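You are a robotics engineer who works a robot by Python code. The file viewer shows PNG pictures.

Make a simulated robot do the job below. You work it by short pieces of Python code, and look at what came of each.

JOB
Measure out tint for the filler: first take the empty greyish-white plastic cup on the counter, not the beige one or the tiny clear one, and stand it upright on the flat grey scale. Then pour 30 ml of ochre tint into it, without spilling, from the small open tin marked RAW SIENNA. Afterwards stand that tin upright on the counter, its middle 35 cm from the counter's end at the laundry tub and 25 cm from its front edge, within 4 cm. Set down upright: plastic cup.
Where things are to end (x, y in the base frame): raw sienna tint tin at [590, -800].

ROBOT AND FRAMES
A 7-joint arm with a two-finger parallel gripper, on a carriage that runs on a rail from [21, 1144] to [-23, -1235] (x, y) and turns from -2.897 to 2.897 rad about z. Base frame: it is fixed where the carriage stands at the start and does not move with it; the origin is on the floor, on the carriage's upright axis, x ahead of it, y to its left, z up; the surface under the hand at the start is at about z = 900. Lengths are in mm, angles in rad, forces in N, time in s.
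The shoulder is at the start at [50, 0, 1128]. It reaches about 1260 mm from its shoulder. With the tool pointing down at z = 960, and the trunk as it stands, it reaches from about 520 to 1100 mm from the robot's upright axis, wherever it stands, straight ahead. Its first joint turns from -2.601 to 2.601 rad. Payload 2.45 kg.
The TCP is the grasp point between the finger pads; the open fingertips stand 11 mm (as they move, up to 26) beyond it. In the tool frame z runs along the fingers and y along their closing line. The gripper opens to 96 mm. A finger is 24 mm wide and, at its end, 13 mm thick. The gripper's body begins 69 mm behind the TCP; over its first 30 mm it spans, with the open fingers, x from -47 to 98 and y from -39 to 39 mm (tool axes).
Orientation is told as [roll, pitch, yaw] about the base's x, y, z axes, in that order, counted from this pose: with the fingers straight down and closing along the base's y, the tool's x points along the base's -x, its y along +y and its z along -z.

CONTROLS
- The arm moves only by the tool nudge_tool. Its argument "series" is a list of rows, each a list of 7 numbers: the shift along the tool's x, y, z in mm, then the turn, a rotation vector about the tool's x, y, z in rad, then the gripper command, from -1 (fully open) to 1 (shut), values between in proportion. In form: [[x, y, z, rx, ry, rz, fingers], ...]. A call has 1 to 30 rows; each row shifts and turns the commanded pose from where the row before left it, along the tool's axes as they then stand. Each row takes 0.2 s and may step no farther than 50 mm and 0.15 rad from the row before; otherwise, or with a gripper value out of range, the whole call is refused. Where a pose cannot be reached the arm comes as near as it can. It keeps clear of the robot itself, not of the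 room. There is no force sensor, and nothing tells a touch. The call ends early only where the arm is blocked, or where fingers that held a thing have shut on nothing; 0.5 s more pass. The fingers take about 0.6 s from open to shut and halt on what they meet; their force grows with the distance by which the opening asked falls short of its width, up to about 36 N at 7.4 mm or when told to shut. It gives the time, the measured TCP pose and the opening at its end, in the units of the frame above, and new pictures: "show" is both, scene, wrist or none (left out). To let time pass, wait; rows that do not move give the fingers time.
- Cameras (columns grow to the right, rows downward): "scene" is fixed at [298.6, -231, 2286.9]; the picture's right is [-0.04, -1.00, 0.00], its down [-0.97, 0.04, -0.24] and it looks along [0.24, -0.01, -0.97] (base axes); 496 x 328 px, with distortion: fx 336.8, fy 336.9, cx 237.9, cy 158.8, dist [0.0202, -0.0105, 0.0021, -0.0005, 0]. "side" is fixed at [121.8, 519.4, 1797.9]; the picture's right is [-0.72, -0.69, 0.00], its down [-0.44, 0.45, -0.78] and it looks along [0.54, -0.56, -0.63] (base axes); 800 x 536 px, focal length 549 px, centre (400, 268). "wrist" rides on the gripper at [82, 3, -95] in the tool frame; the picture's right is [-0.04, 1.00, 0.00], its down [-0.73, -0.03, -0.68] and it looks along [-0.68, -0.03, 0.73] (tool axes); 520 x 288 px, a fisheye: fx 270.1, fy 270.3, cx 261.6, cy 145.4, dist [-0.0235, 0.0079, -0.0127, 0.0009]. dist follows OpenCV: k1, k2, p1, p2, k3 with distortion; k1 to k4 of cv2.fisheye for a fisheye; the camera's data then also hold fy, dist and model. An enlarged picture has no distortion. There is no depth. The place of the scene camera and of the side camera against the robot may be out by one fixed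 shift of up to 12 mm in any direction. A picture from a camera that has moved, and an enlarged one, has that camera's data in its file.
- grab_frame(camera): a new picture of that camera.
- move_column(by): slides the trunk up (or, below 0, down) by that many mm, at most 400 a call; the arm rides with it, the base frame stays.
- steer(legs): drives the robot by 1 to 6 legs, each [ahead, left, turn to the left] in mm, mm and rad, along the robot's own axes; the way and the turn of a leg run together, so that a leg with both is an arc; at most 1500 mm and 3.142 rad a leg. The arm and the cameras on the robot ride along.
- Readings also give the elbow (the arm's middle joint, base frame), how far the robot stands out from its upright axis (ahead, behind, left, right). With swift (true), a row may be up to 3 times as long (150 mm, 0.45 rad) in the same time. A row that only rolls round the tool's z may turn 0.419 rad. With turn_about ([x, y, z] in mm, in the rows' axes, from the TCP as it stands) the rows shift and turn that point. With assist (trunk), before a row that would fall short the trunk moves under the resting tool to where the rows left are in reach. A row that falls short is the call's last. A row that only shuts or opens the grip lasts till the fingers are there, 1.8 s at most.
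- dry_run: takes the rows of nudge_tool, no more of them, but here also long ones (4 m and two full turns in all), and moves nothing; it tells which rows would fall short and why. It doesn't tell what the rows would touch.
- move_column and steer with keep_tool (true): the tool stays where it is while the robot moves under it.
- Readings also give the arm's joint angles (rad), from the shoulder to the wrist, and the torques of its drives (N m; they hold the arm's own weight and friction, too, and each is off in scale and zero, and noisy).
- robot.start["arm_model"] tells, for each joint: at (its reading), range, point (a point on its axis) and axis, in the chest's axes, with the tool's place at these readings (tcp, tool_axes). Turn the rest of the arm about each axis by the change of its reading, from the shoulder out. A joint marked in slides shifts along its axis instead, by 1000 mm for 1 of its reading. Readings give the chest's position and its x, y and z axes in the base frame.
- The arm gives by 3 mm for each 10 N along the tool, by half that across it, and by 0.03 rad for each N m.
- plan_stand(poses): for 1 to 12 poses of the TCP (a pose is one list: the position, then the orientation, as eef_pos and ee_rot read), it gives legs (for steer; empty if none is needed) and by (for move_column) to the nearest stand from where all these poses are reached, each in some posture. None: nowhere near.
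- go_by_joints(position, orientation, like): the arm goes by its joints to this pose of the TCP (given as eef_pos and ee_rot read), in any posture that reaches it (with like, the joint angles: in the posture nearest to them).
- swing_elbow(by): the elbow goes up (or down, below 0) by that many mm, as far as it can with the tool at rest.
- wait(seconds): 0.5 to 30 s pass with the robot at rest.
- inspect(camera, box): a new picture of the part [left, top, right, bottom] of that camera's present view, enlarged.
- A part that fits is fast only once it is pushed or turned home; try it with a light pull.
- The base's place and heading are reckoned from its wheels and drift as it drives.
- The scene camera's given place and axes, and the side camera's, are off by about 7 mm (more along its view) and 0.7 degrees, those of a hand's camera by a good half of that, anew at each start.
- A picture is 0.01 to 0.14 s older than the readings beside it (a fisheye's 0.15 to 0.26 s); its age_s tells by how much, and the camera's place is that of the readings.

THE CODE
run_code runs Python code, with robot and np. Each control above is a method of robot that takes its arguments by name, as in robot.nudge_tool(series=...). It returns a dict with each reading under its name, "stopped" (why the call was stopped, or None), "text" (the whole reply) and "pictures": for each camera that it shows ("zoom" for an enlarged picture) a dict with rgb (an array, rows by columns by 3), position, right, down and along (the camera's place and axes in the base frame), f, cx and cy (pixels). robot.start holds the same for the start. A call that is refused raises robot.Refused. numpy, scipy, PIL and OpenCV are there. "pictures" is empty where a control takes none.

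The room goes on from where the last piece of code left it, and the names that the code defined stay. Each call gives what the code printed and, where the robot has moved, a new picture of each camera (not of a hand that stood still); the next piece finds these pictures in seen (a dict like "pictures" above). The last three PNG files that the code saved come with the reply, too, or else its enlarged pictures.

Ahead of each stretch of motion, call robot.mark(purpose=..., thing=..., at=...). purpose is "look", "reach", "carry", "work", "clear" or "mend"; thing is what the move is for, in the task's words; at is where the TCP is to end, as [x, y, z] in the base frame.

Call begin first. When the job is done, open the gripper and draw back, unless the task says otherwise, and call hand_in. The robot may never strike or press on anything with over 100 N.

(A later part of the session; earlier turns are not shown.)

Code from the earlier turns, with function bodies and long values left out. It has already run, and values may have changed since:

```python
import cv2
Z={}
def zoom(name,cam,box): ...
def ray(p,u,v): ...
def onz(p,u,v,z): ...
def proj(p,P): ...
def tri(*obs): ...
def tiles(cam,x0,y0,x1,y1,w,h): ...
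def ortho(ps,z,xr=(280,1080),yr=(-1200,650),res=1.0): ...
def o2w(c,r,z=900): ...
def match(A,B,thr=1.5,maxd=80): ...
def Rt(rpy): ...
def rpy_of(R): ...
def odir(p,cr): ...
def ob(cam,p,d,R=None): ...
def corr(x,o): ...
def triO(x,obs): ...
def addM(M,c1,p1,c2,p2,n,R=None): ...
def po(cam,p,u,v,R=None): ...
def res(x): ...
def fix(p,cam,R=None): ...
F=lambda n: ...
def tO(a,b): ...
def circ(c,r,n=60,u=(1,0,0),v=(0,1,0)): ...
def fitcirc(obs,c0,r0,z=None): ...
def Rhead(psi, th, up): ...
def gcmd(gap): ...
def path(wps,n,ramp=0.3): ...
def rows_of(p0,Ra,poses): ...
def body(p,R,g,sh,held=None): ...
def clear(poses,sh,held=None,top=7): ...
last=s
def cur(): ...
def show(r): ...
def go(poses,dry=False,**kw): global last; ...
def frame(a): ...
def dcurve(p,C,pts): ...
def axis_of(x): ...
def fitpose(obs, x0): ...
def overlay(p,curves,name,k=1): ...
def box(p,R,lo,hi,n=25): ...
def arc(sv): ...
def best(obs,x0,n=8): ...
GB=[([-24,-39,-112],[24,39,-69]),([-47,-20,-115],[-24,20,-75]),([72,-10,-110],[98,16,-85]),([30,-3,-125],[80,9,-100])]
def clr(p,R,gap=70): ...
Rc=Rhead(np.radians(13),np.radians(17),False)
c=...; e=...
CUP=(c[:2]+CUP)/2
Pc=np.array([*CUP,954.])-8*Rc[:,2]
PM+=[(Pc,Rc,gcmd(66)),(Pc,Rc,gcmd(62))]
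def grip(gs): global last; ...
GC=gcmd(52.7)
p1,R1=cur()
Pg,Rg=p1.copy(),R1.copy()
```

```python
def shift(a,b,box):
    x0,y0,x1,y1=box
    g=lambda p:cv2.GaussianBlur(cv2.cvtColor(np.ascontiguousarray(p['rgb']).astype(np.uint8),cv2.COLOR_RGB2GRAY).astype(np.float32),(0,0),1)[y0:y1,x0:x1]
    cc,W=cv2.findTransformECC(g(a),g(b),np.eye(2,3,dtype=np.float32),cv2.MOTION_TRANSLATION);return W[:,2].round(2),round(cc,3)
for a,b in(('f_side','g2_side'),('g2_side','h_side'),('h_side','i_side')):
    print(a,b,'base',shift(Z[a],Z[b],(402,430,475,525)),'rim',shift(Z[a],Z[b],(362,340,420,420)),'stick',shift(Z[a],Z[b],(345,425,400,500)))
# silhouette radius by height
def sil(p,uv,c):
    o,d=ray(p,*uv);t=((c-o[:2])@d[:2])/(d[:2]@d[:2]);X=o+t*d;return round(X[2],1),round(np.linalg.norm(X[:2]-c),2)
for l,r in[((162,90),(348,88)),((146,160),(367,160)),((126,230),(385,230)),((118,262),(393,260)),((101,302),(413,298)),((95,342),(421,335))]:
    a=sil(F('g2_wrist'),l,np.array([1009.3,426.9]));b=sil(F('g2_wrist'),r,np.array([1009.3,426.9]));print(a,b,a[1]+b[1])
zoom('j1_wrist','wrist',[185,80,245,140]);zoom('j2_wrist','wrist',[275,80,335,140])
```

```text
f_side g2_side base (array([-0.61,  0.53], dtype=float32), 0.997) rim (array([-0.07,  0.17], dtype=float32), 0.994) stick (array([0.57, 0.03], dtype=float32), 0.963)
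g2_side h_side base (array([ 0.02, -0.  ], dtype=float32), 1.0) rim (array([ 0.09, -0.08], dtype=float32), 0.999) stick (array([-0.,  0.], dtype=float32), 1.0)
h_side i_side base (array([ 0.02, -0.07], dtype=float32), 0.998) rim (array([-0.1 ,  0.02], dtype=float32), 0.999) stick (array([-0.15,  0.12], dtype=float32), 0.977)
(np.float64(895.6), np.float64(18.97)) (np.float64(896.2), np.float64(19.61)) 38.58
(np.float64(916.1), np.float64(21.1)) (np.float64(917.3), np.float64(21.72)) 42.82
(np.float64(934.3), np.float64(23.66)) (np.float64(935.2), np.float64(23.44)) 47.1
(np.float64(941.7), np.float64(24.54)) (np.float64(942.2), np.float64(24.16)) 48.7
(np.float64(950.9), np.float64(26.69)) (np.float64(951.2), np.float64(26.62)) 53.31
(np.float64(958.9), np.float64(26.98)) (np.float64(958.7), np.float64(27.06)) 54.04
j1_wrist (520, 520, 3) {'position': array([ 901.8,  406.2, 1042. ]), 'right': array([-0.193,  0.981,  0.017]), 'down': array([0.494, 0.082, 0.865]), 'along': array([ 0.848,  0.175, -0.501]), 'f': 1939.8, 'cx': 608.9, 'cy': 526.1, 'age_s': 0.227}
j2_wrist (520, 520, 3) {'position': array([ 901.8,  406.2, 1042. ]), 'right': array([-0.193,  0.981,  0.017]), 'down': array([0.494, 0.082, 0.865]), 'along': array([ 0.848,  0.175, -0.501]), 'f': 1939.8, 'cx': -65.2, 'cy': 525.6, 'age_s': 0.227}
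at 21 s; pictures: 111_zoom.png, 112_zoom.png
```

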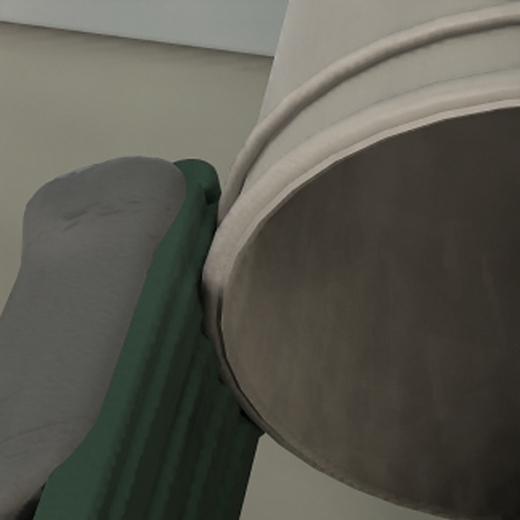

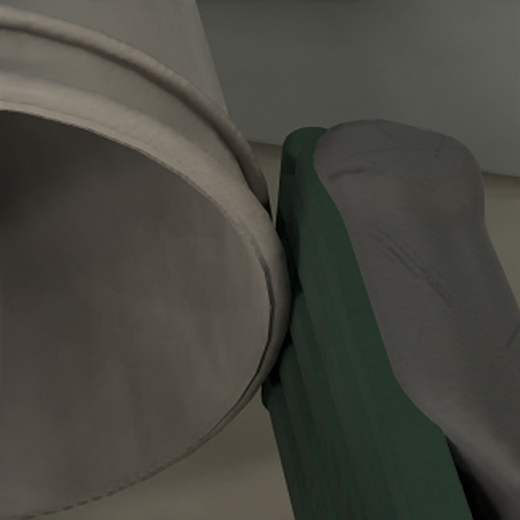

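```python
p1,R1=cur()
robot.mark(purpose='mend',thing='greyish-white plastic cup',at=Pg.tolist())
go(path([(p1,R1,gcmd(57.2)),(p1+[1,0,-12],R1,gcmd(57.2))],4,.5))
grip([54.1,51.0,51.0,51.0]);GC=gcmd(51.0)
p1,R1=cur();Pg,Rg=p1.copy(),R1.copy()
zoom('k_side','side',[70,335,160,415]);zoom('k_wrist','wrist',[180,30,340,190])
print('base',shift(Z['h_side'],Z['k_side'],(402,430,475,525)),'rim',shift(Z['h_side'],Z['k_side'],(362,340,420,420)))
```

```text
{'stopped': None, 'time': 22.2, 'eef_pos': [1007.9, 427.1, 962.9], 'ee_rot': [0.006, -0.301, 0.23], 'finger_gap': 56.7, 'joint angles': [-0.431, 1.613, 0.264, 0.264, -0.056, -1.319, 0.206], 'joint torques': [2.6, 34.63, 3.71, 1.38, 0.02, 0.75, 0.25], 'chest position': [0.6, -0.3, 1128.3], 'robot x, y, heading': [0.7, 0.7, -0.002]}
{'stopped': None, 'time': 23.1, 'eef_pos': [1008.0, 427.0, 962.8], 'ee_rot': [0.006, -0.301, 0.23], 'finger_gap': 50.9, 'joint angles': [-0.431, 1.613, 0.264, 0.264, -0.056, -1.318, 0.206], 'joint torques': [1.69, 33.63, 2.84, 0.9, 0.08, 0.68, 0.11], 'chest position': [0.6, -0.3, 1128.3], 'robot x, y, heading': [0.7, 0.7, -0.002]}
k_side (536, 800, 3) {'position': array([ 121.8,  519.4, 1797.9]), 'right': array([-0.72 , -0.694,  0.   ]), 'down': array([-0.437,  0.453, -0.777]), 'along': array([ 0.539, -0.559, -0.63 ]), 'f': 3678.2, 'cx': 2309.5, 'cy': -448.9, 'age_s': 0.091}
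k_wrist (520, 520, 3) {'position': array([ 902.4,  405.7, 1029.5]), 'right': array([-0.192,  0.981,  0.017]), 'down': array([0.495, 0.082, 0.865]), 'along': array([ 0.848,  0.174, -0.501]), 'f': 791.8, 'cx': 265.5, 'cy': 379.3, 'age_s': 0.22}
base (array([-0.03,  0.  ], dtype=float32), 0.999) rim (array([-0.08,  0.08], dtype=float32), 1.0)
at 23 s; pictures: scene, wrist, side, 115_zoom.png, 116_zoom.png
```

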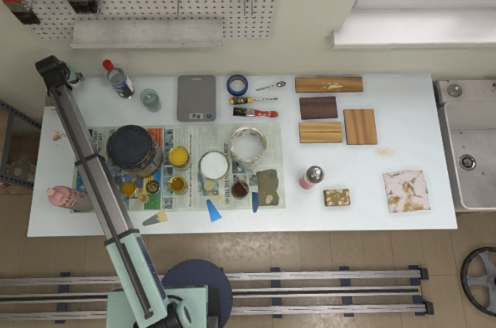

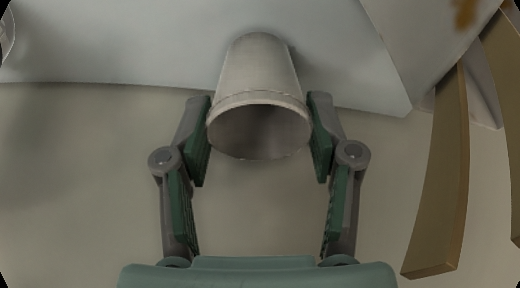

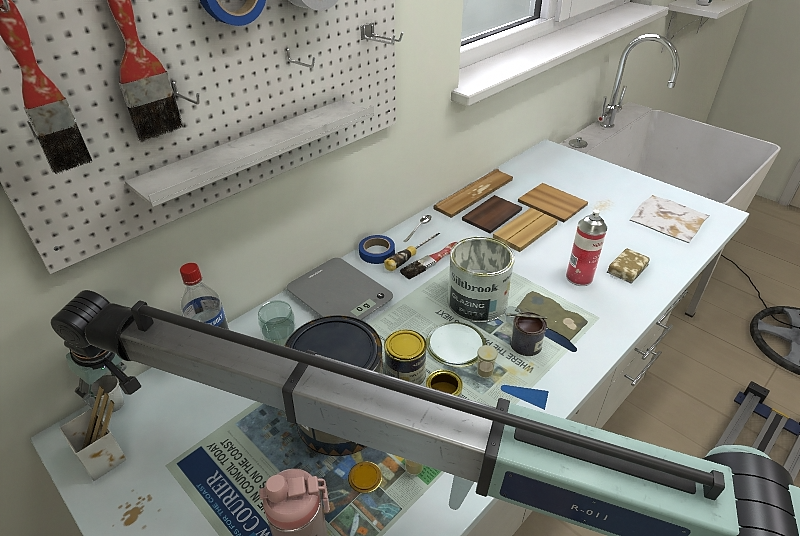

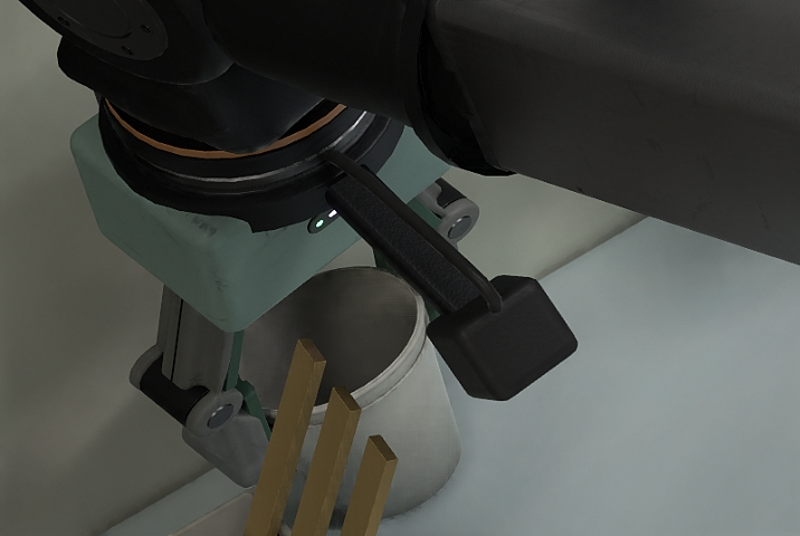

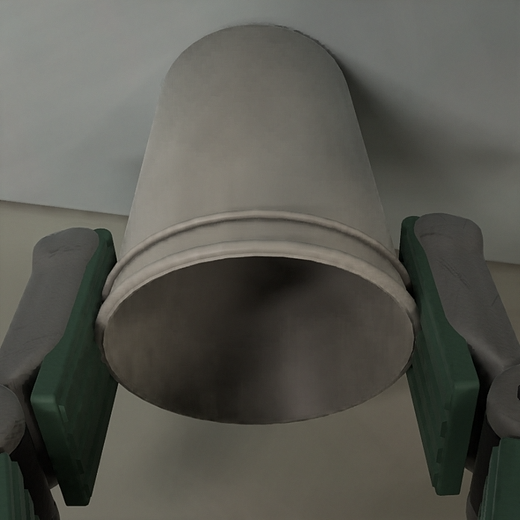

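```python
grip([54.1,49.8,49.8,49.8]);GC=gcmd(49.8)
zoom('l_side','side',[70,335,160,415]);zoom('l_wrist','wrist',[180,30,340,190])
print('base',shift(Z['k_side'],Z['l_side'],(402,430,475,525)),'rim',shift(Z['k_side'],Z['l_side'],(362,340,420,420)),'wrist',shift(Z['k_wrist'],Z['l_wrist'],(140,10,380,300)))
```

```text
{'stopped': None, 'time': 24.1, 'eef_pos': [1008.0, 427.0, 962.8], 'ee_rot': [0.006, -0.301, 0.23], 'finger_gap': 50.3, 'joint angles': [-0.431, 1.613, 0.264, 0.264, -0.056, -1.318, 0.206], 'joint torques': [1.89, 34.32, 2.92, 0.53, -0.11, 0.55, 0.1], 'chest position': [0.6, -0.3, 1128.3], 'robot x, y, heading': [0.7, 0.7, -0.002]}
l_side (536, 800, 3) {'position': array([ 121.8,  519.4, 1797.9]), 'right': array([-0.72 , -0.694,  0.   ]), 'down': array([-0.437,  0.453, -0.777]), 'along': array([ 0.539, -0.559, -0.63 ]), 'f': 3678.2, 'cx': 2309.5, 'cy': -448.9, 'age_s': 0.062}
l_wrist (520, 520, 3) {'position': array([ 902.4,  405.7, 1029.5]), 'right': array([-0.192,  0.981,  0.017]), 'down': array([0.495, 0.082, 0.865]), 'along': array([ 0.848,  0.174, -0.501]), 'f': 791.8, 'cx': 265.5, 'cy': 379.3, 'age_s': 0.225}
base (array([-0.3, -0.2], dtype=float32), 0.952) rim (array([ 0.17, -0.37], dtype=float32), 0.991) wrist (array([-0.78,  0.21], dtype=float32), 1.0)
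at 24 s; pictures: scene, wrist, side, 119_zoom.png, 120_zoom.png
```

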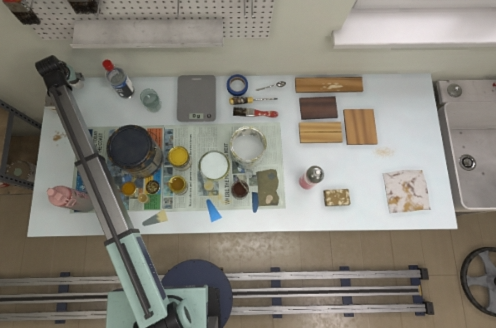

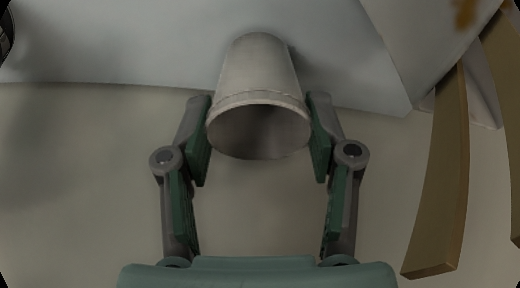

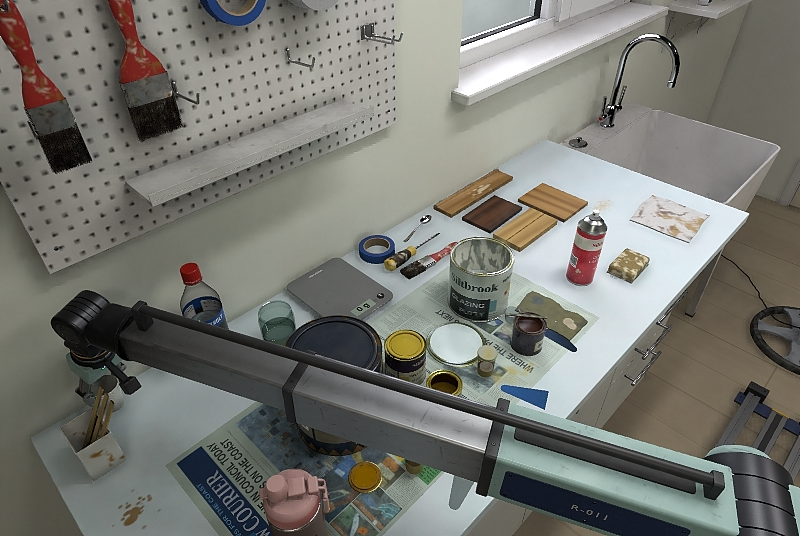

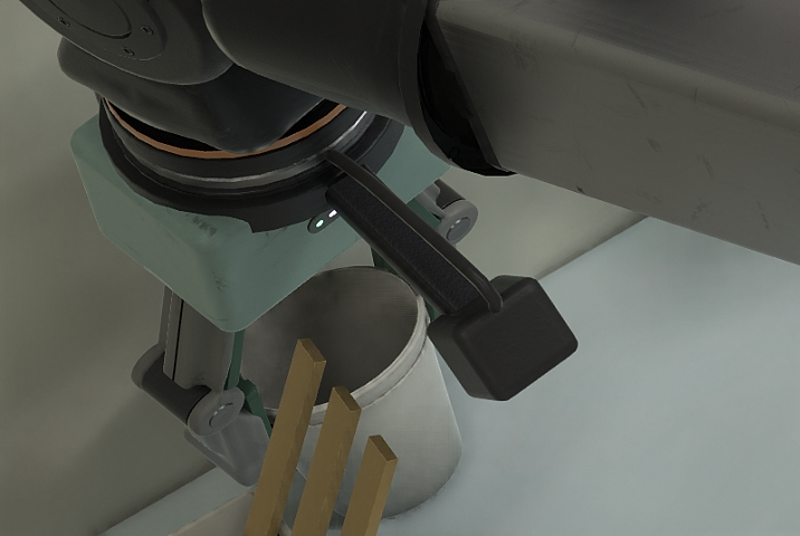

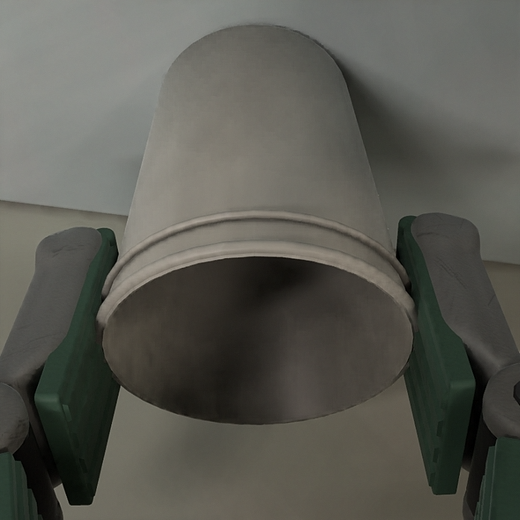

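```python
p1,R1=cur();Pg,Rg=p1.copy(),R1.copy()
robot.mark(purpose='carry',thing='greyish-white plastic cup',at=[920,-92,980])
go(path([(p1,R1,GC),(p1+[-1,0,7],R1,GC)],3,.5))
zoom('m_side','side',[70,335,160,415]);zoom('m_wrist','wrist',[180,30,340,190])
```

```text
{'stopped': None, 'time': 25.1, 'eef_pos': [1004.9, 426.7, 969.9], 'ee_rot': [0.006, -0.301, 0.23], 'finger_gap': 50.3, 'joint angles': [-0.431, 1.62, 0.262, 0.262, -0.056, -1.326, 0.208], 'joint torques': [2.28, 34.27, 3.85, 1.29, 0.08, 0.48, 0.12], 'chest position': [0.6, -0.3, 1128.3], 'robot x, y, heading': [0.7, 0.7, -0.002]}
m_side (536, 800, 3) {'position': array([ 121.8,  519.4, 1797.9]), 'right': array([-0.72 , -0.694,  0.   ]), 'down': array([-0.437,  0.453, -0.777]), 'along': array([ 0.539, -0.559, -0.63 ]), 'f': 3678.2, 'cx': 2309.5, 'cy': -448.9, 'age_s': 0.067}
m_wrist (520, 520, 3) {'position': array([ 899.7,  406.1, 1036.6]), 'right': array([-0.192,  0.981,  0.018]), 'down': array([0.496, 0.081, 0.865]), 'along': array([ 0.847,  0.175, -0.502]), 'f': 791.8, 'cx': 265.5, 'cy': 379.3, 'age_s': 0.23}
at 25 s; pictures: scene, wrist, side, 123_zoom.png, 124_zoom.png
```

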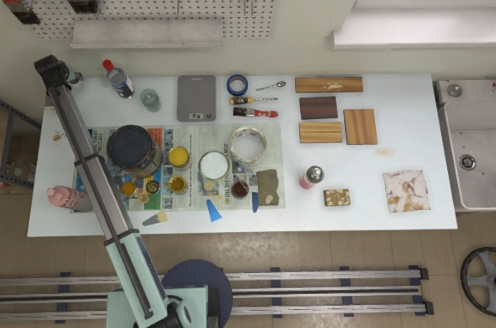

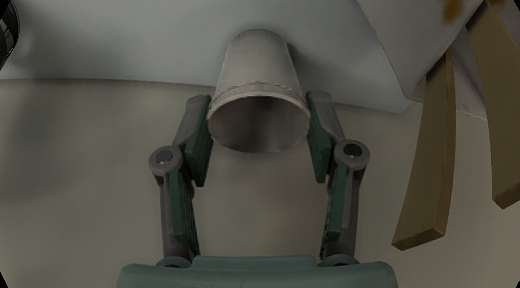

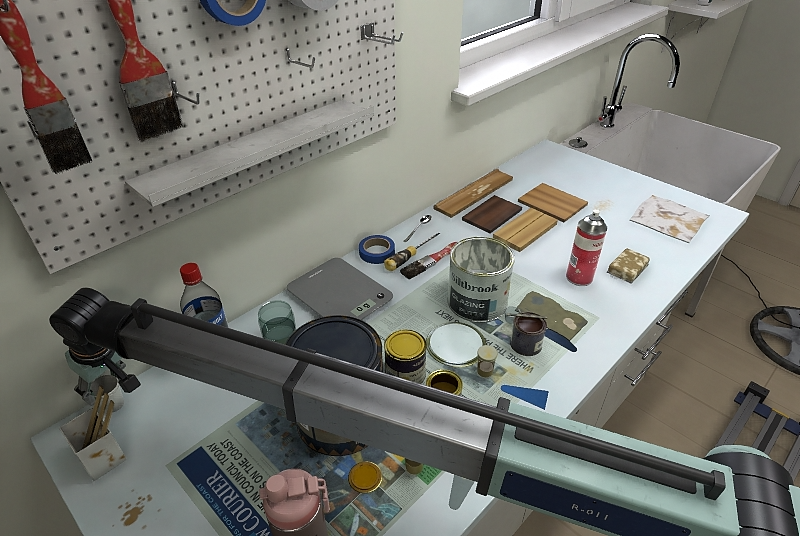

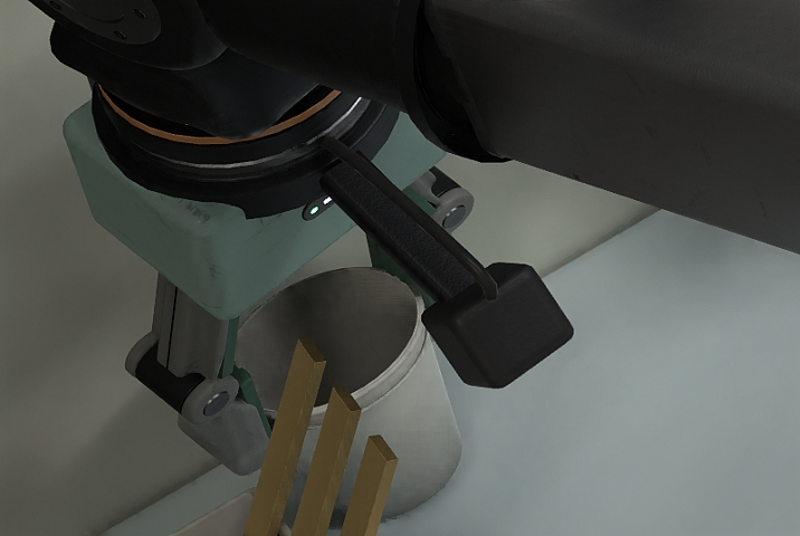

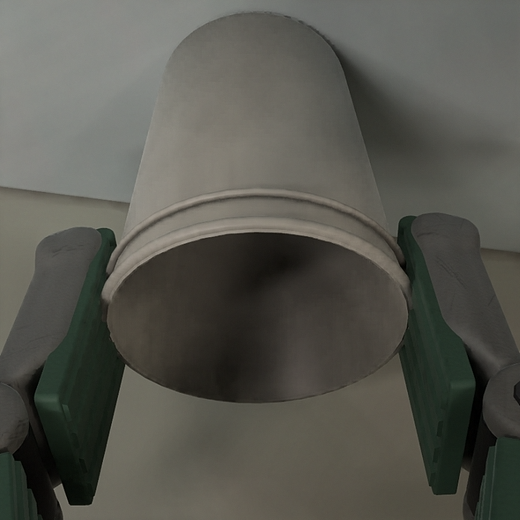

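```python
p1,R1=cur()
robot.mark(purpose='mend',thing='greyish-white plastic cup',at=(p1+[1,0,-6]).tolist())
go(path([(p1,R1,gcmd(52.9)),(p1+[1.5,0,-6],R1,gcmd(52.9))],3,.5))
grip([48.2,48.2,48.2]);GC=gcmd(48.2)
p1,R1=cur();Pg,Rg=p1.copy(),R1.copy()
zoom('n_side','side',[70,335,160,415]);zoom('n_wrist','wrist',[180,30,340,190])
print('base',shift(Z['m_side'],Z['n_side'],(402,430,475,525)),'rim',shift(Z['m_side'],Z['n_side'],(362,340,420,420)))
```

```text
{'stopped': None, 'time': 26.3, 'eef_pos': [1007.8, 426.9, 961.4], 'ee_rot': [0.006, -0.3, 0.23], 'finger_gap': 52.7, 'joint angles': [-0.431, 1.613, 0.264, 0.264, -0.056, -1.319, 0.206], 'joint torques': [1.99, 33.8, 3.93, 1.26, 0.02, 0.61, 0.1], 'chest position': [0.6, -0.3, 1128.3], 'robot x, y, heading': [0.7, 0.7, -0.002]}
{'stopped': None, 'time': 27.2, 'eef_pos': [1007.7, 426.9, 961.6], 'ee_rot': [0.006, -0.301, 0.23], 'finger_gap': 48.8, 'joint angles': [-0.431, 1.613, 0.264, 0.264, -0.056, -1.319, 0.206], 'joint torques': [1.49, 33.19, 3.42, 0.8, -0.02, 0.55, 0.06], 'chest position': [0.6, -0.3, 1128.3], 'robot x, y, heading': [0.7, 0.7, -0.002]}
n_side (536, 800, 3) {'position': array([ 121.8,  519.4, 1797.9]), 'right': array([-0.72 , -0.694,  0.   ]), 'down': array([-0.437,  0.453, -0.777]), 'along': array([ 0.539, -0.559, -0.63 ]), 'f': 3678.2, 'cx': 2309.5, 'cy': -448.9, 'age_s': 0.078}
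n_wrist (520, 520, 3) {'position': array([ 900.5,  405.6, 1031.4]), 'right': array([-0.191,  0.982,  0.018]), 'down': array([0.495, 0.081, 0.865]), 'along': array([ 0.848,  0.174, -0.501]), 'f': 791.8, 'cx': 265.5, 'cy': 379.3, 'age_s': 0.208}
base (array([ 0.71, -0.78], dtype=float32), 0.998) rim (array([ 0.83, -0.57], dtype=float32), 0.999)
at 27 s; pictures: scene, wrist, side, 128_zoom.png, 129_zoom.png
```

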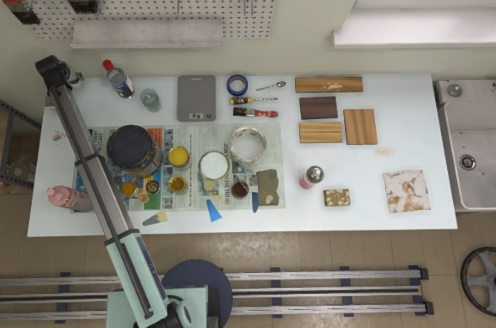

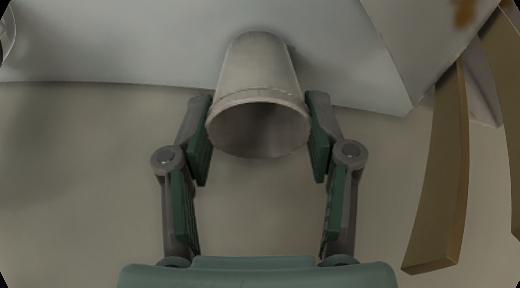

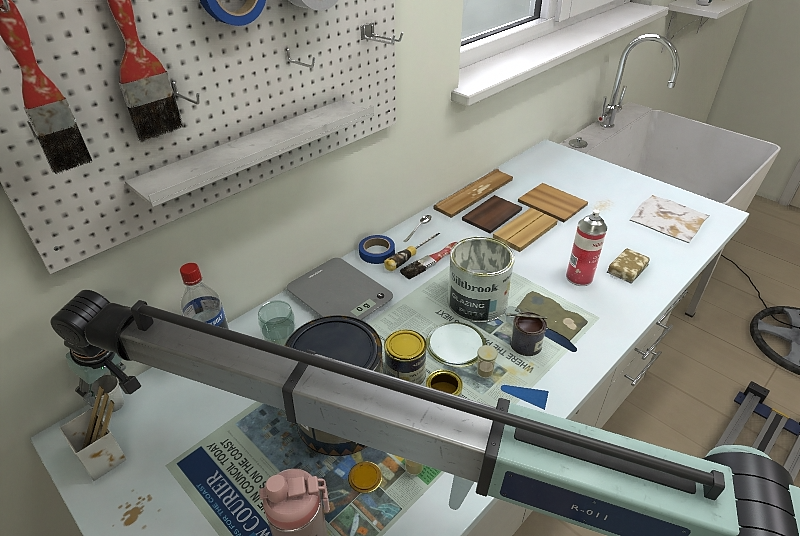

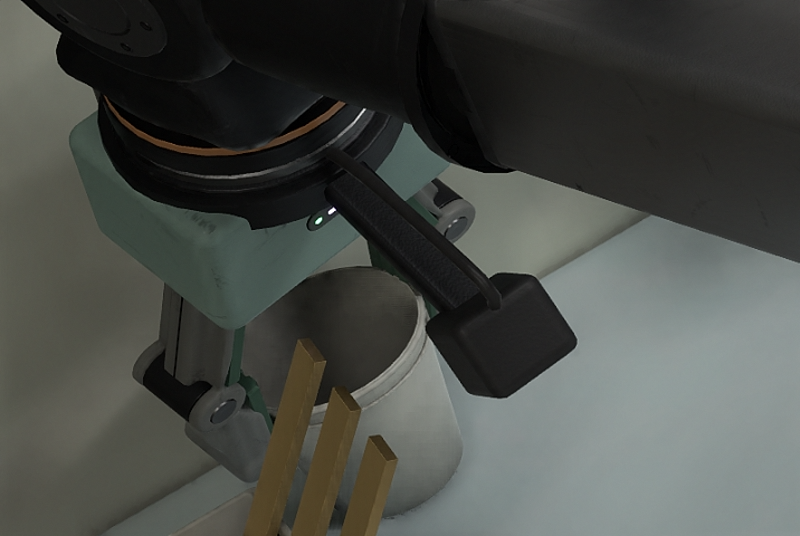

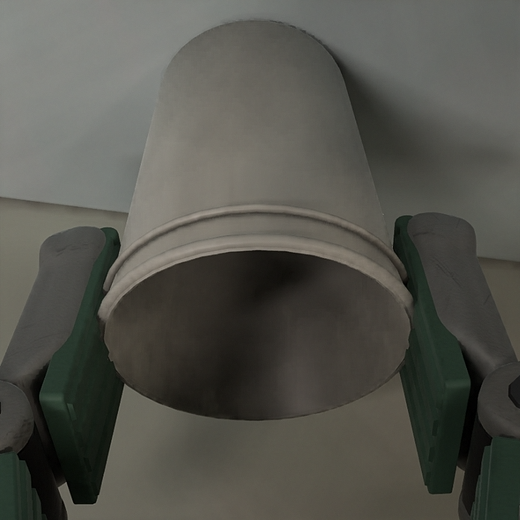

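```python
p1,R1=cur()
robot.mark(purpose='carry',thing='greyish-white plastic cup',at=[920,-92,980])
go(path([(p1,R1,GC),(p1+[0,0,5],R1,GC)],3,.5))
zoom('o_side','side',[70,335,160,415]);zoom('o_wrist','wrist',[180,30,340,190])
print('wrist',shift(Z['n_wrist'],Z['o_wrist'],(160,150,360,300)))
```

```text
{'stopped': None, 'time': 28.2, 'eef_pos': [1005.8, 426.6, 967.4], 'ee_rot': [0.006, -0.3, 0.23], 'finger_gap': 48.8, 'joint angles': [-0.431, 1.618, 0.262, 0.262, -0.056, -1.325, 0.206], 'joint torques': [1.28, 34.22, 3.36, 1.39, -0.01, 0.35, 0.23], 'chest position': [0.6, -0.3, 1128.3], 'robot x, y, heading': [0.7, 0.7, -0.002]}
o_side (536, 800, 3) {'position': array([ 121.8,  519.4, 1797.9]), 'right': array([-0.72 , -0.694,  0.   ]), 'down': array([-0.437,  0.453, -0.777]), 'along': array([ 0.539, -0.559, -0.63 ]), 'f': 3678.2, 'cx': 2309.5, 'cy': -448.9, 'age_s': 0.083}
o_wrist (520, 520, 3) {'position': array([ 901.9,  405.5, 1033.9]), 'right': array([-0.192,  0.981,  0.017]), 'down': array([0.495, 0.082, 0.865]), 'along': array([ 0.847,  0.174, -0.502]), 'f': 791.8, 'cx': 265.5, 'cy': 379.3, 'age_s': 0.213}
wrist (array([0.03, 0.  ], dtype=float32), 0.999)
at 28 s; pictures: scene, wrist, side, 132_zoom.png, 133_zoom.png
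```

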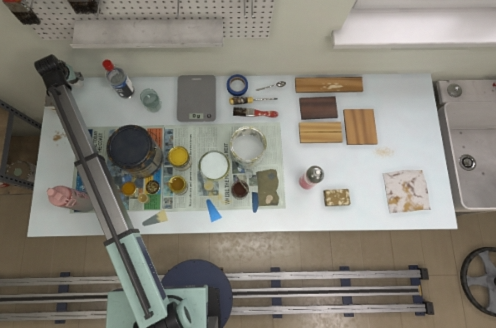

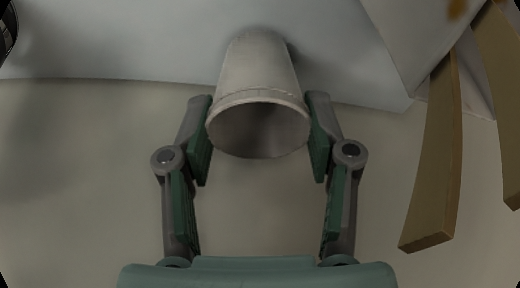

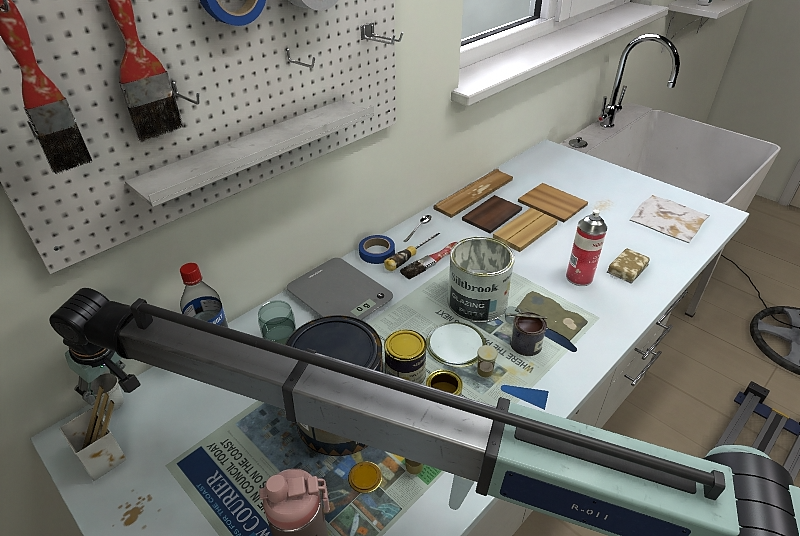

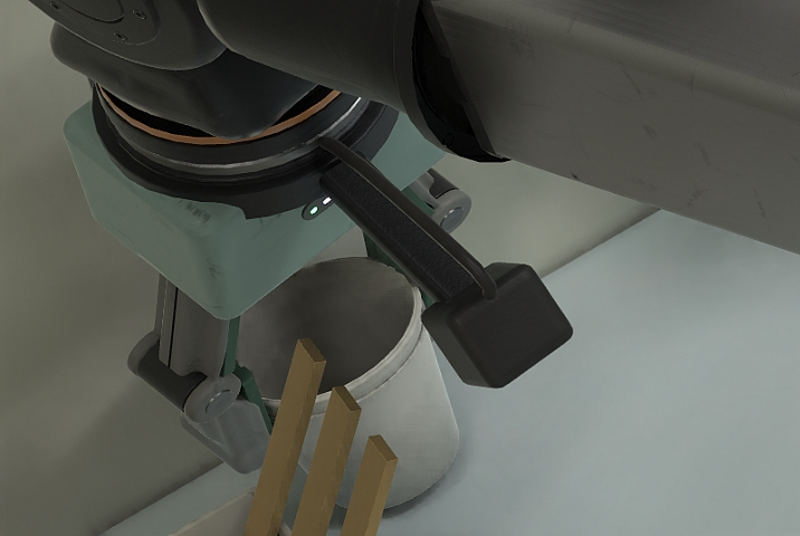

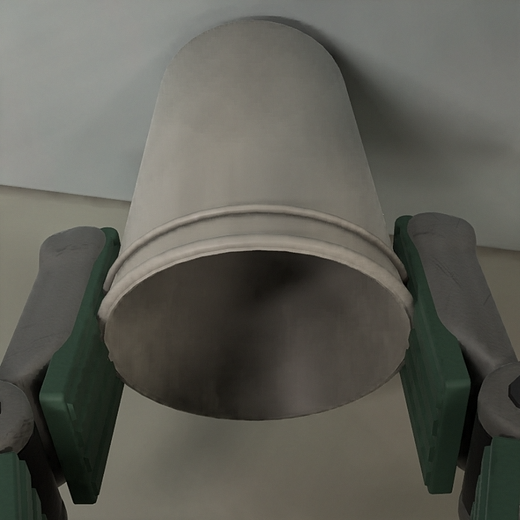

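```python
p1,R1=cur()
PM=path([(p1,R1,GC),([1003,416,1005],R1,GC),([955,368,1070],R1,GC),([870,365,1095],R1,GC)],15,.35)
print([clr(p,R,49) for p,R,g in PM]);clear(PM,[50,0,1128],held=(-35,32))
clear([(PM[-1][0]+[0,-d,0],R1,GC) for d in(150,230,270)],[46,-230,1128],held=(-35,32))
robot.mark(purpose='carry',thing='greyish-white plastic cup',at=[920,-95,980])
go(PM)
zoom('p_wrist','wrist',[180,30,340,190])
print('wrist',shift(Z['n_wrist'],Z['p_wrist'],(160,150,360,300)))
```

```text
[(14, 11), (16, 11), (24, 12), (34, 14), (33, 18), (29, 27), (31, 40), (32, 54), (34, 69), (39, 87), (44, 107), (47, 125), (50, 138), (51, 146), (51, 147)]
[('sticks', (-12, 'cam', 0)), ('wall', (7, 'held', 1)), ('big', (16, 'arm', 0)), ('holder', (21, 'pivot', 0)), ('pink', (30, 'arm', 0)), ('shelf', (44, 'wrist', 8)), ('bottle', (62, 'pivot', 8))] ext 852 985
[('bottle', (28, 'held', 0)), ('glass', (36, 'held', 2)), ('big', (40, 'cam', 1)), ('shelf', (48, 'wrist', 2)), ('wall', (137, 'held', 2)), ('sticks', (177, 'finger', 0)), ('yellow', (179, 'cam', 2))] ext 840 892
{'stopped': None, 'time': 31.6, 'eef_pos': [871.0, 365.7, 1097.2], 'ee_rot': [0.006, -0.301, 0.23], 'finger_gap': 48.8, 'joint angles': [-0.433, 1.778, 0.197, 0.197, -0.056, -1.484, 0.199], 'joint torques': [1.55, 29.81, 8.88, 5.7, 0.0, 0.5, 0.17], 'chest position': [0.6, -0.3, 1128.3], 'robot x, y, heading': [0.7, 0.7, -0.002]}
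p_wrist (520, 520, 3) {'position': array([ 765.2,  345. , 1163.6]), 'right': array([-0.19 ,  0.982,  0.017]), 'down': array([0.496, 0.081, 0.865]), 'along': array([ 0.847,  0.173, -0.502]), 'f': 791.8, 'cx': 265.5, 'cy': 379.3, 'age_s': 0.23}
wrist (array([0.56, 0.27], dtype=float32), 0.985)
at 32 s; pictures: scene, wrist, side, 136_zoom.png
```

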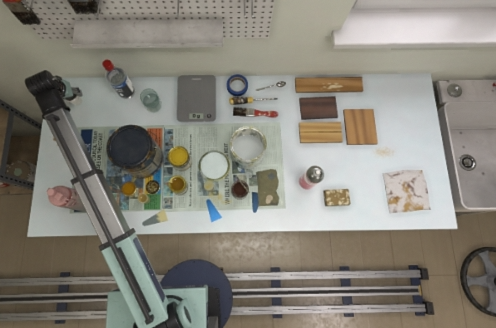

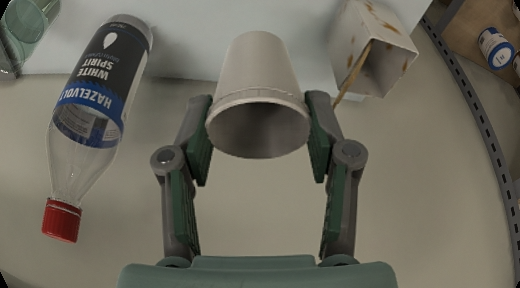

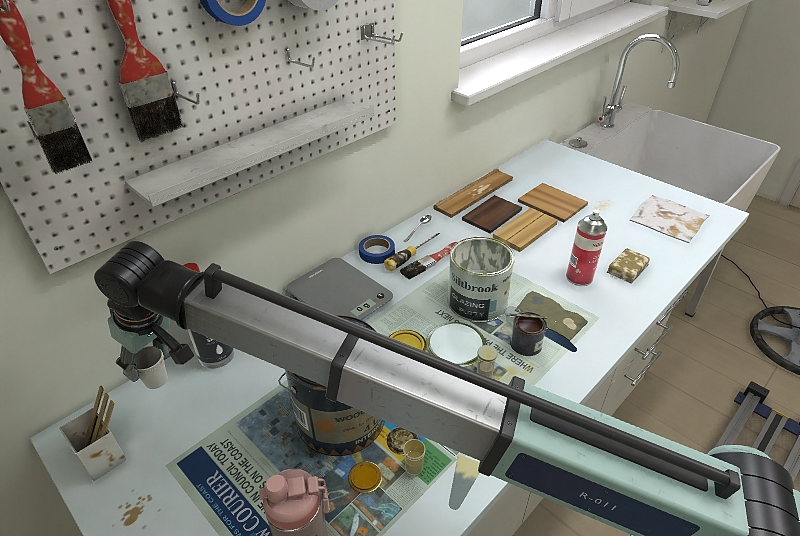

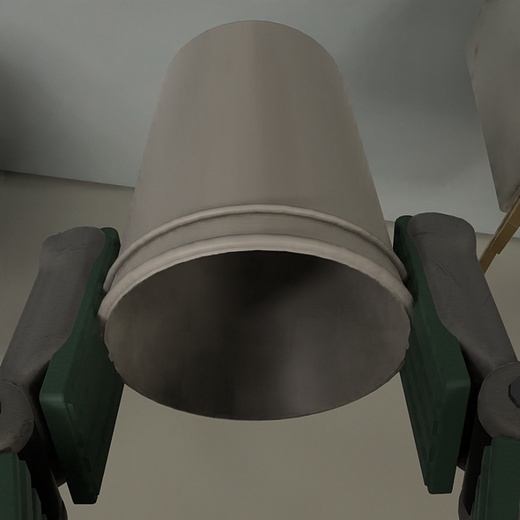

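```python
robot.mark(purpose='carry',thing='greyish-white plastic cup',at=[920,-95,980])
last=robot.steer(legs=[[-8.7,-470,0]]);show(last)
zoom('q_wrist','wrist',[180,30,340,190]);zoom('q_side','side',[250,130,430,330]);zoom('q_scene','scene',[140,45,260,135])
print('wrist',shift(Z['n_wrist'],Z['q_wrist'],(160,150,360,300)))
p1,R1=cur()
def hand(p,R,gap): return [box(p,R,*b) for b in GB[:1]+GB[2:3]]+[circ(p+R@[12.4,sy*(gap/2+13.3),-23],4,16,R[:,1],R[:,2]) for sy in(-1,1)]
CUPT=Rg.T@(np.array([1009.3,426.6,958])-Pg);print(CUPT)
overlay(F('q_side'),hand(p1,R1,48.5)+[circ(p1+R1@CUPT,27),circ(p1+R1@CUPT-[0,0,58],19)],'o1.png',2);overlay(F('q_scene'),hand(p1,R1,48.5)+[circ(p1+R1@CUPT,27)],'o2.png',2);
```

```text
{'stopped': None, 'time': 47.4, 'eef_pos': [860.6, -99.1, 1096.8], 'ee_rot': [0.006, -0.298, 0.231], 'finger_gap': 48.8, 'joint angles': [-0.433, 1.778, 0.197, 0.197, -0.054, -1.485, 0.199], 'joint torques': [1.24, 29.36, 10.32, 5.61, 0.06, 0.67, 0.06], 'chest position': [-9.2, -467.8, 1127.3], 'robot x, y, heading': [-8.6, -468.8, -0.002]}
q_wrist (520, 520, 3) {'position': array([ 756.5, -119.8, 1163.9]), 'right': array([-0.193,  0.981,  0.017]), 'down': array([0.497, 0.083, 0.864]), 'along': array([ 0.846,  0.175, -0.503]), 'f': 791.8, 'cx': 265.5, 'cy': 379.3, 'age_s': 0.206}
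q_side (536, 800, 3) {'position': array([ 121.8,  519.4, 1797.9]), 'right': array([-0.72 , -0.694,  0.   ]), 'down': array([-0.437,  0.453, -0.777]), 'along': array([ 0.539, -0.559, -0.63 ]), 'f': 1471.3, 'cx': 560.8, 'cy': 369.8, 'age_s': 0.076}
q_scene (324, 496, 3) {'position': array([ 298.6, -231. , 2286.9]), 'right': array([-0.041, -0.999,  0.   ]), 'down': array([-0.971,  0.04 , -0.237]), 'along': array([ 0.237, -0.01 , -0.971]), 'f': 1213.8, 'cx': 384.1, 'cy': 409.9, 'age_s': 0.076}
wrist (array([-1.16, -0.05], dtype=float32), 0.962)
[-0.355 -0.68   3.876]
at 47 s; pictures: scene, wrist, side, o1.png, o2.png
```

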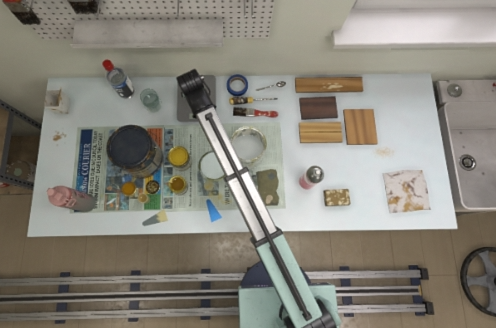

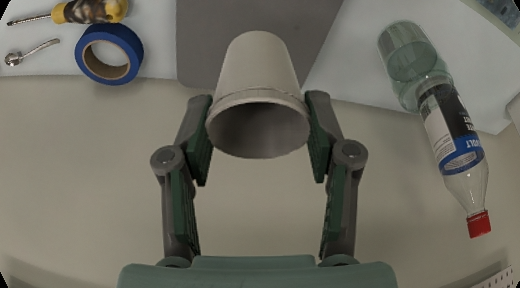

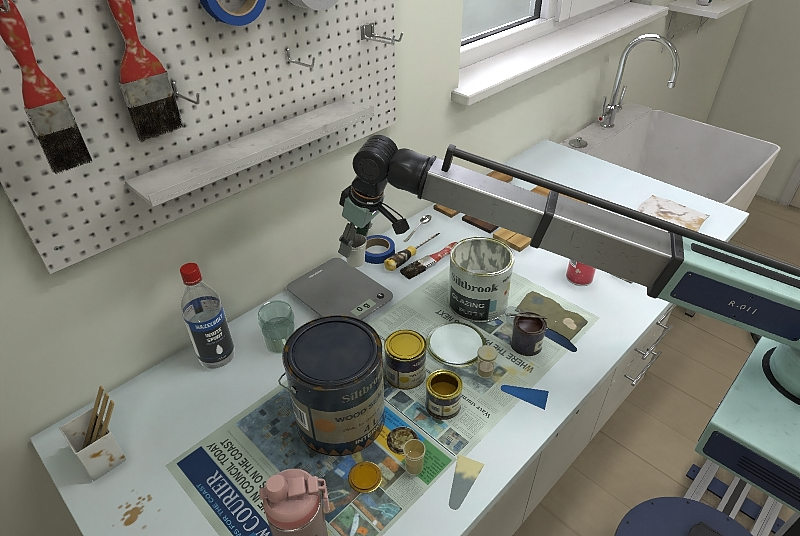

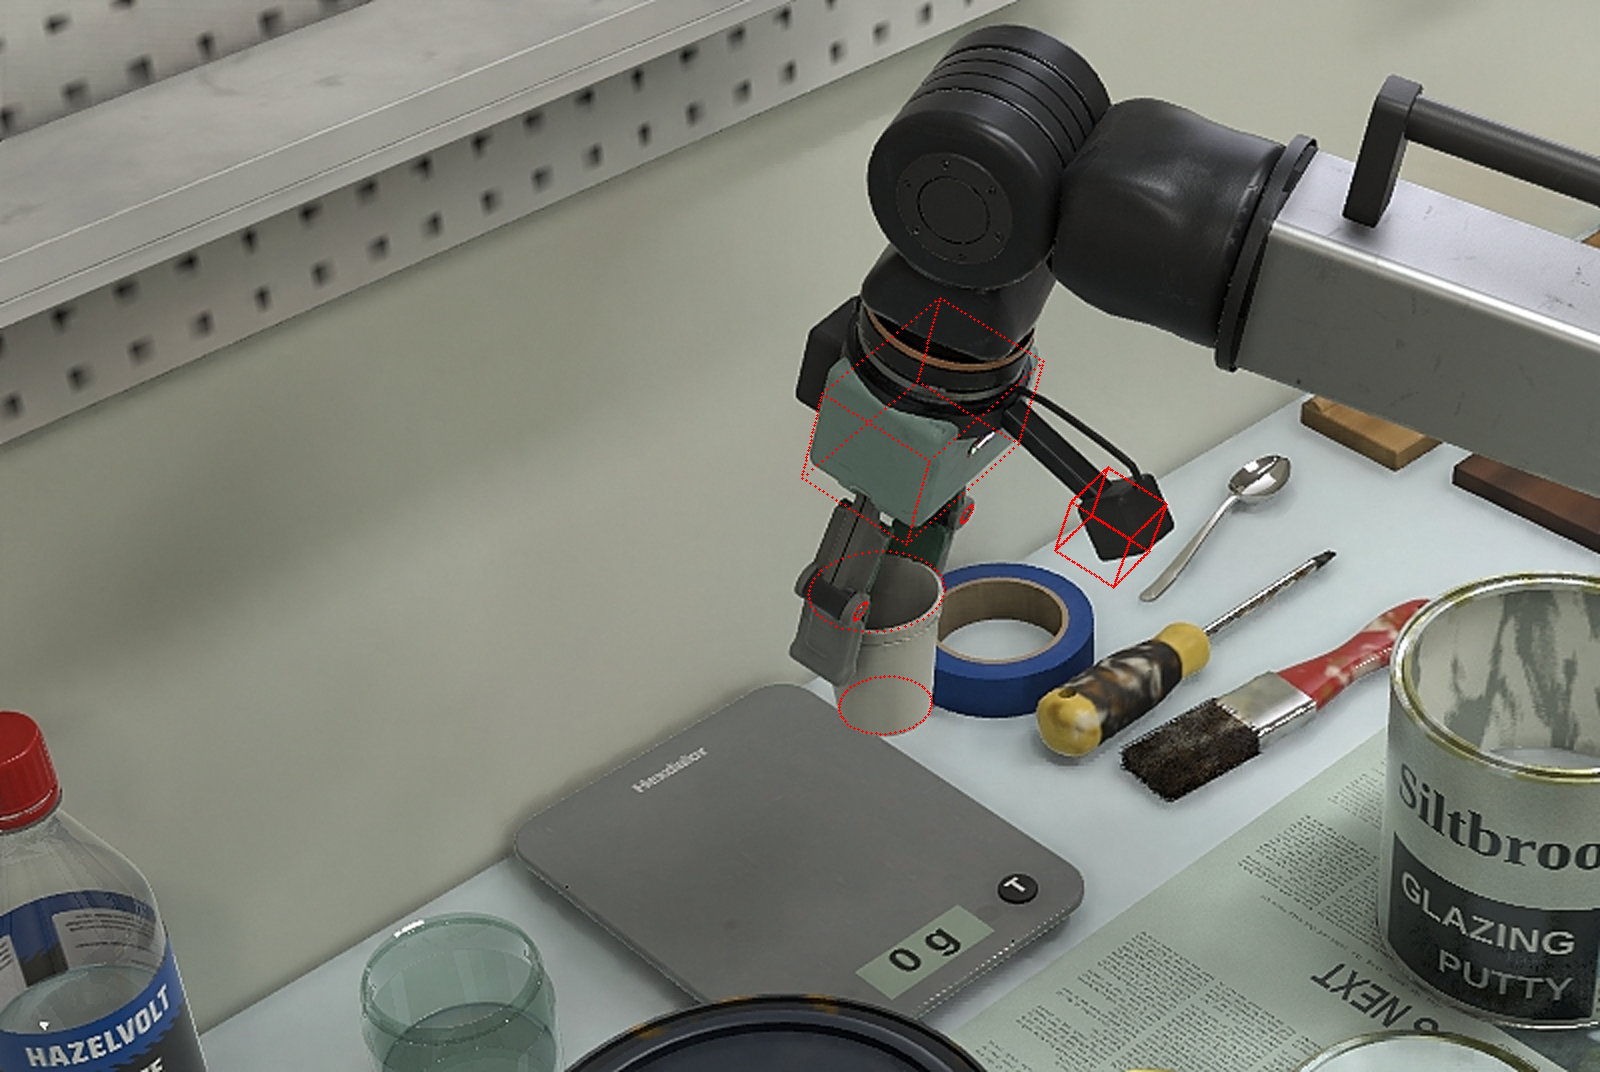

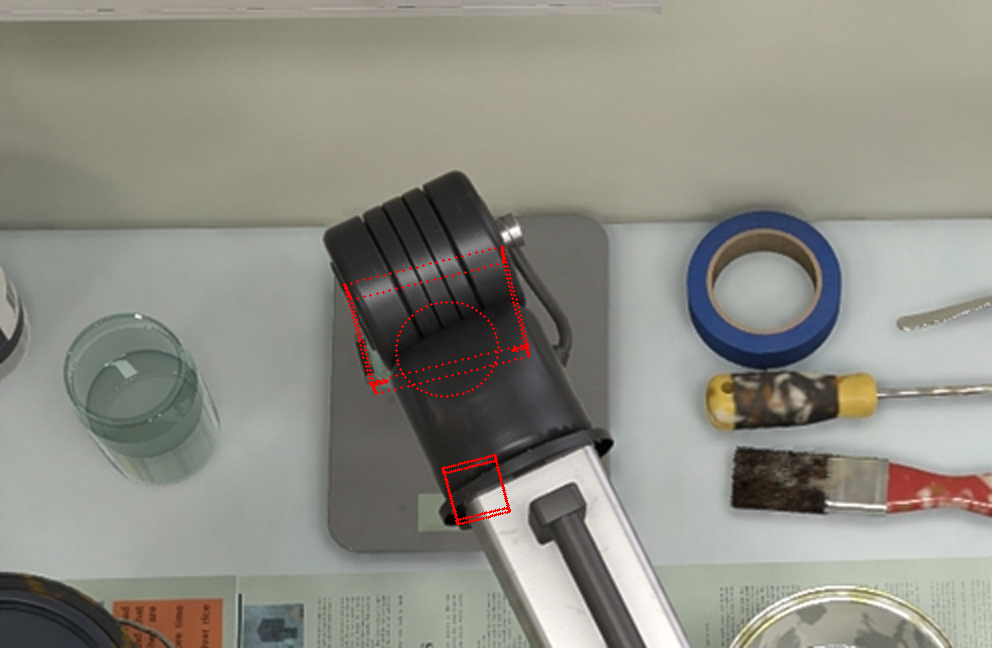

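```python
SHO=np.array([41.,-469,1128])
p1,R1=cur()
tgt=np.array([920,-95,981.])
PM=path([(p1,R1,GC),([908,-96,1045],R1,GC),(tgt+[0,0,14],R1,GC),(tgt,R1,GC)],13,.45)
clear(PM,SHO,held=(-35,32))
robot.mark(purpose='carry',thing='greyish-white plastic cup',at=tgt.tolist())
go(PM)
zoom('r_wrist','wrist',[180,20,340,180]);zoom('r_side','side',[300,240,400,325]);
```

```text
[('shelf', (31, 'wrist', 5)), ('putty', (82, 'arm', 12)), ('wall', (83, 'held', 9)), ('glass', (105, 'pivot', 12)), ('brown', (133, 'arm', 12)), ('yellow', (135, 'cam', 11)), ('big', (151, 'cam', 0))] ext 856 896
{'stopped': None, 'time': 50.5, 'eef_pos': [920.4, -94.5, 981.4], 'ee_rot': [0.006, -0.3, 0.231], 'finger_gap': 48.8, 'joint angles': [-0.408, 1.639, 0.216, 0.216, -0.049, -1.342, 0.182], 'joint torques': [1.87, 30.92, 5.13, 1.15, 0.1, 0.61, 0.19], 'chest position': [-9.4, -468.0, 1127.3], 'robot x, y, heading': [-8.6, -469.0, -0.002]}
r_wrist (520, 520, 3) {'position': array([ 817.4, -117.1, 1047.6]), 'right': array([-0.195,  0.981,  0.016]), 'down': array([0.494, 0.084, 0.865]), 'along': array([ 0.847,  0.177, -0.501]), 'f': 781.1, 'cx': 265.4, 'cy': 411.8, 'age_s': 0.224}
r_side (536, 800, 3) {'position': array([ 121.8,  519.4, 1797.9]), 'right': array([-0.72 , -0.694,  0.   ]), 'down': array([-0.437,  0.453, -0.777]), 'along': array([ 0.539, -0.559, -0.63 ]), 'f': 3461.8, 'cx': 715.3, 'cy': 176.6, 'age_s': 0.061}
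at 51 s; pictures: scene, wrist, side, 144_zoom.png, 145_zoom.png
```

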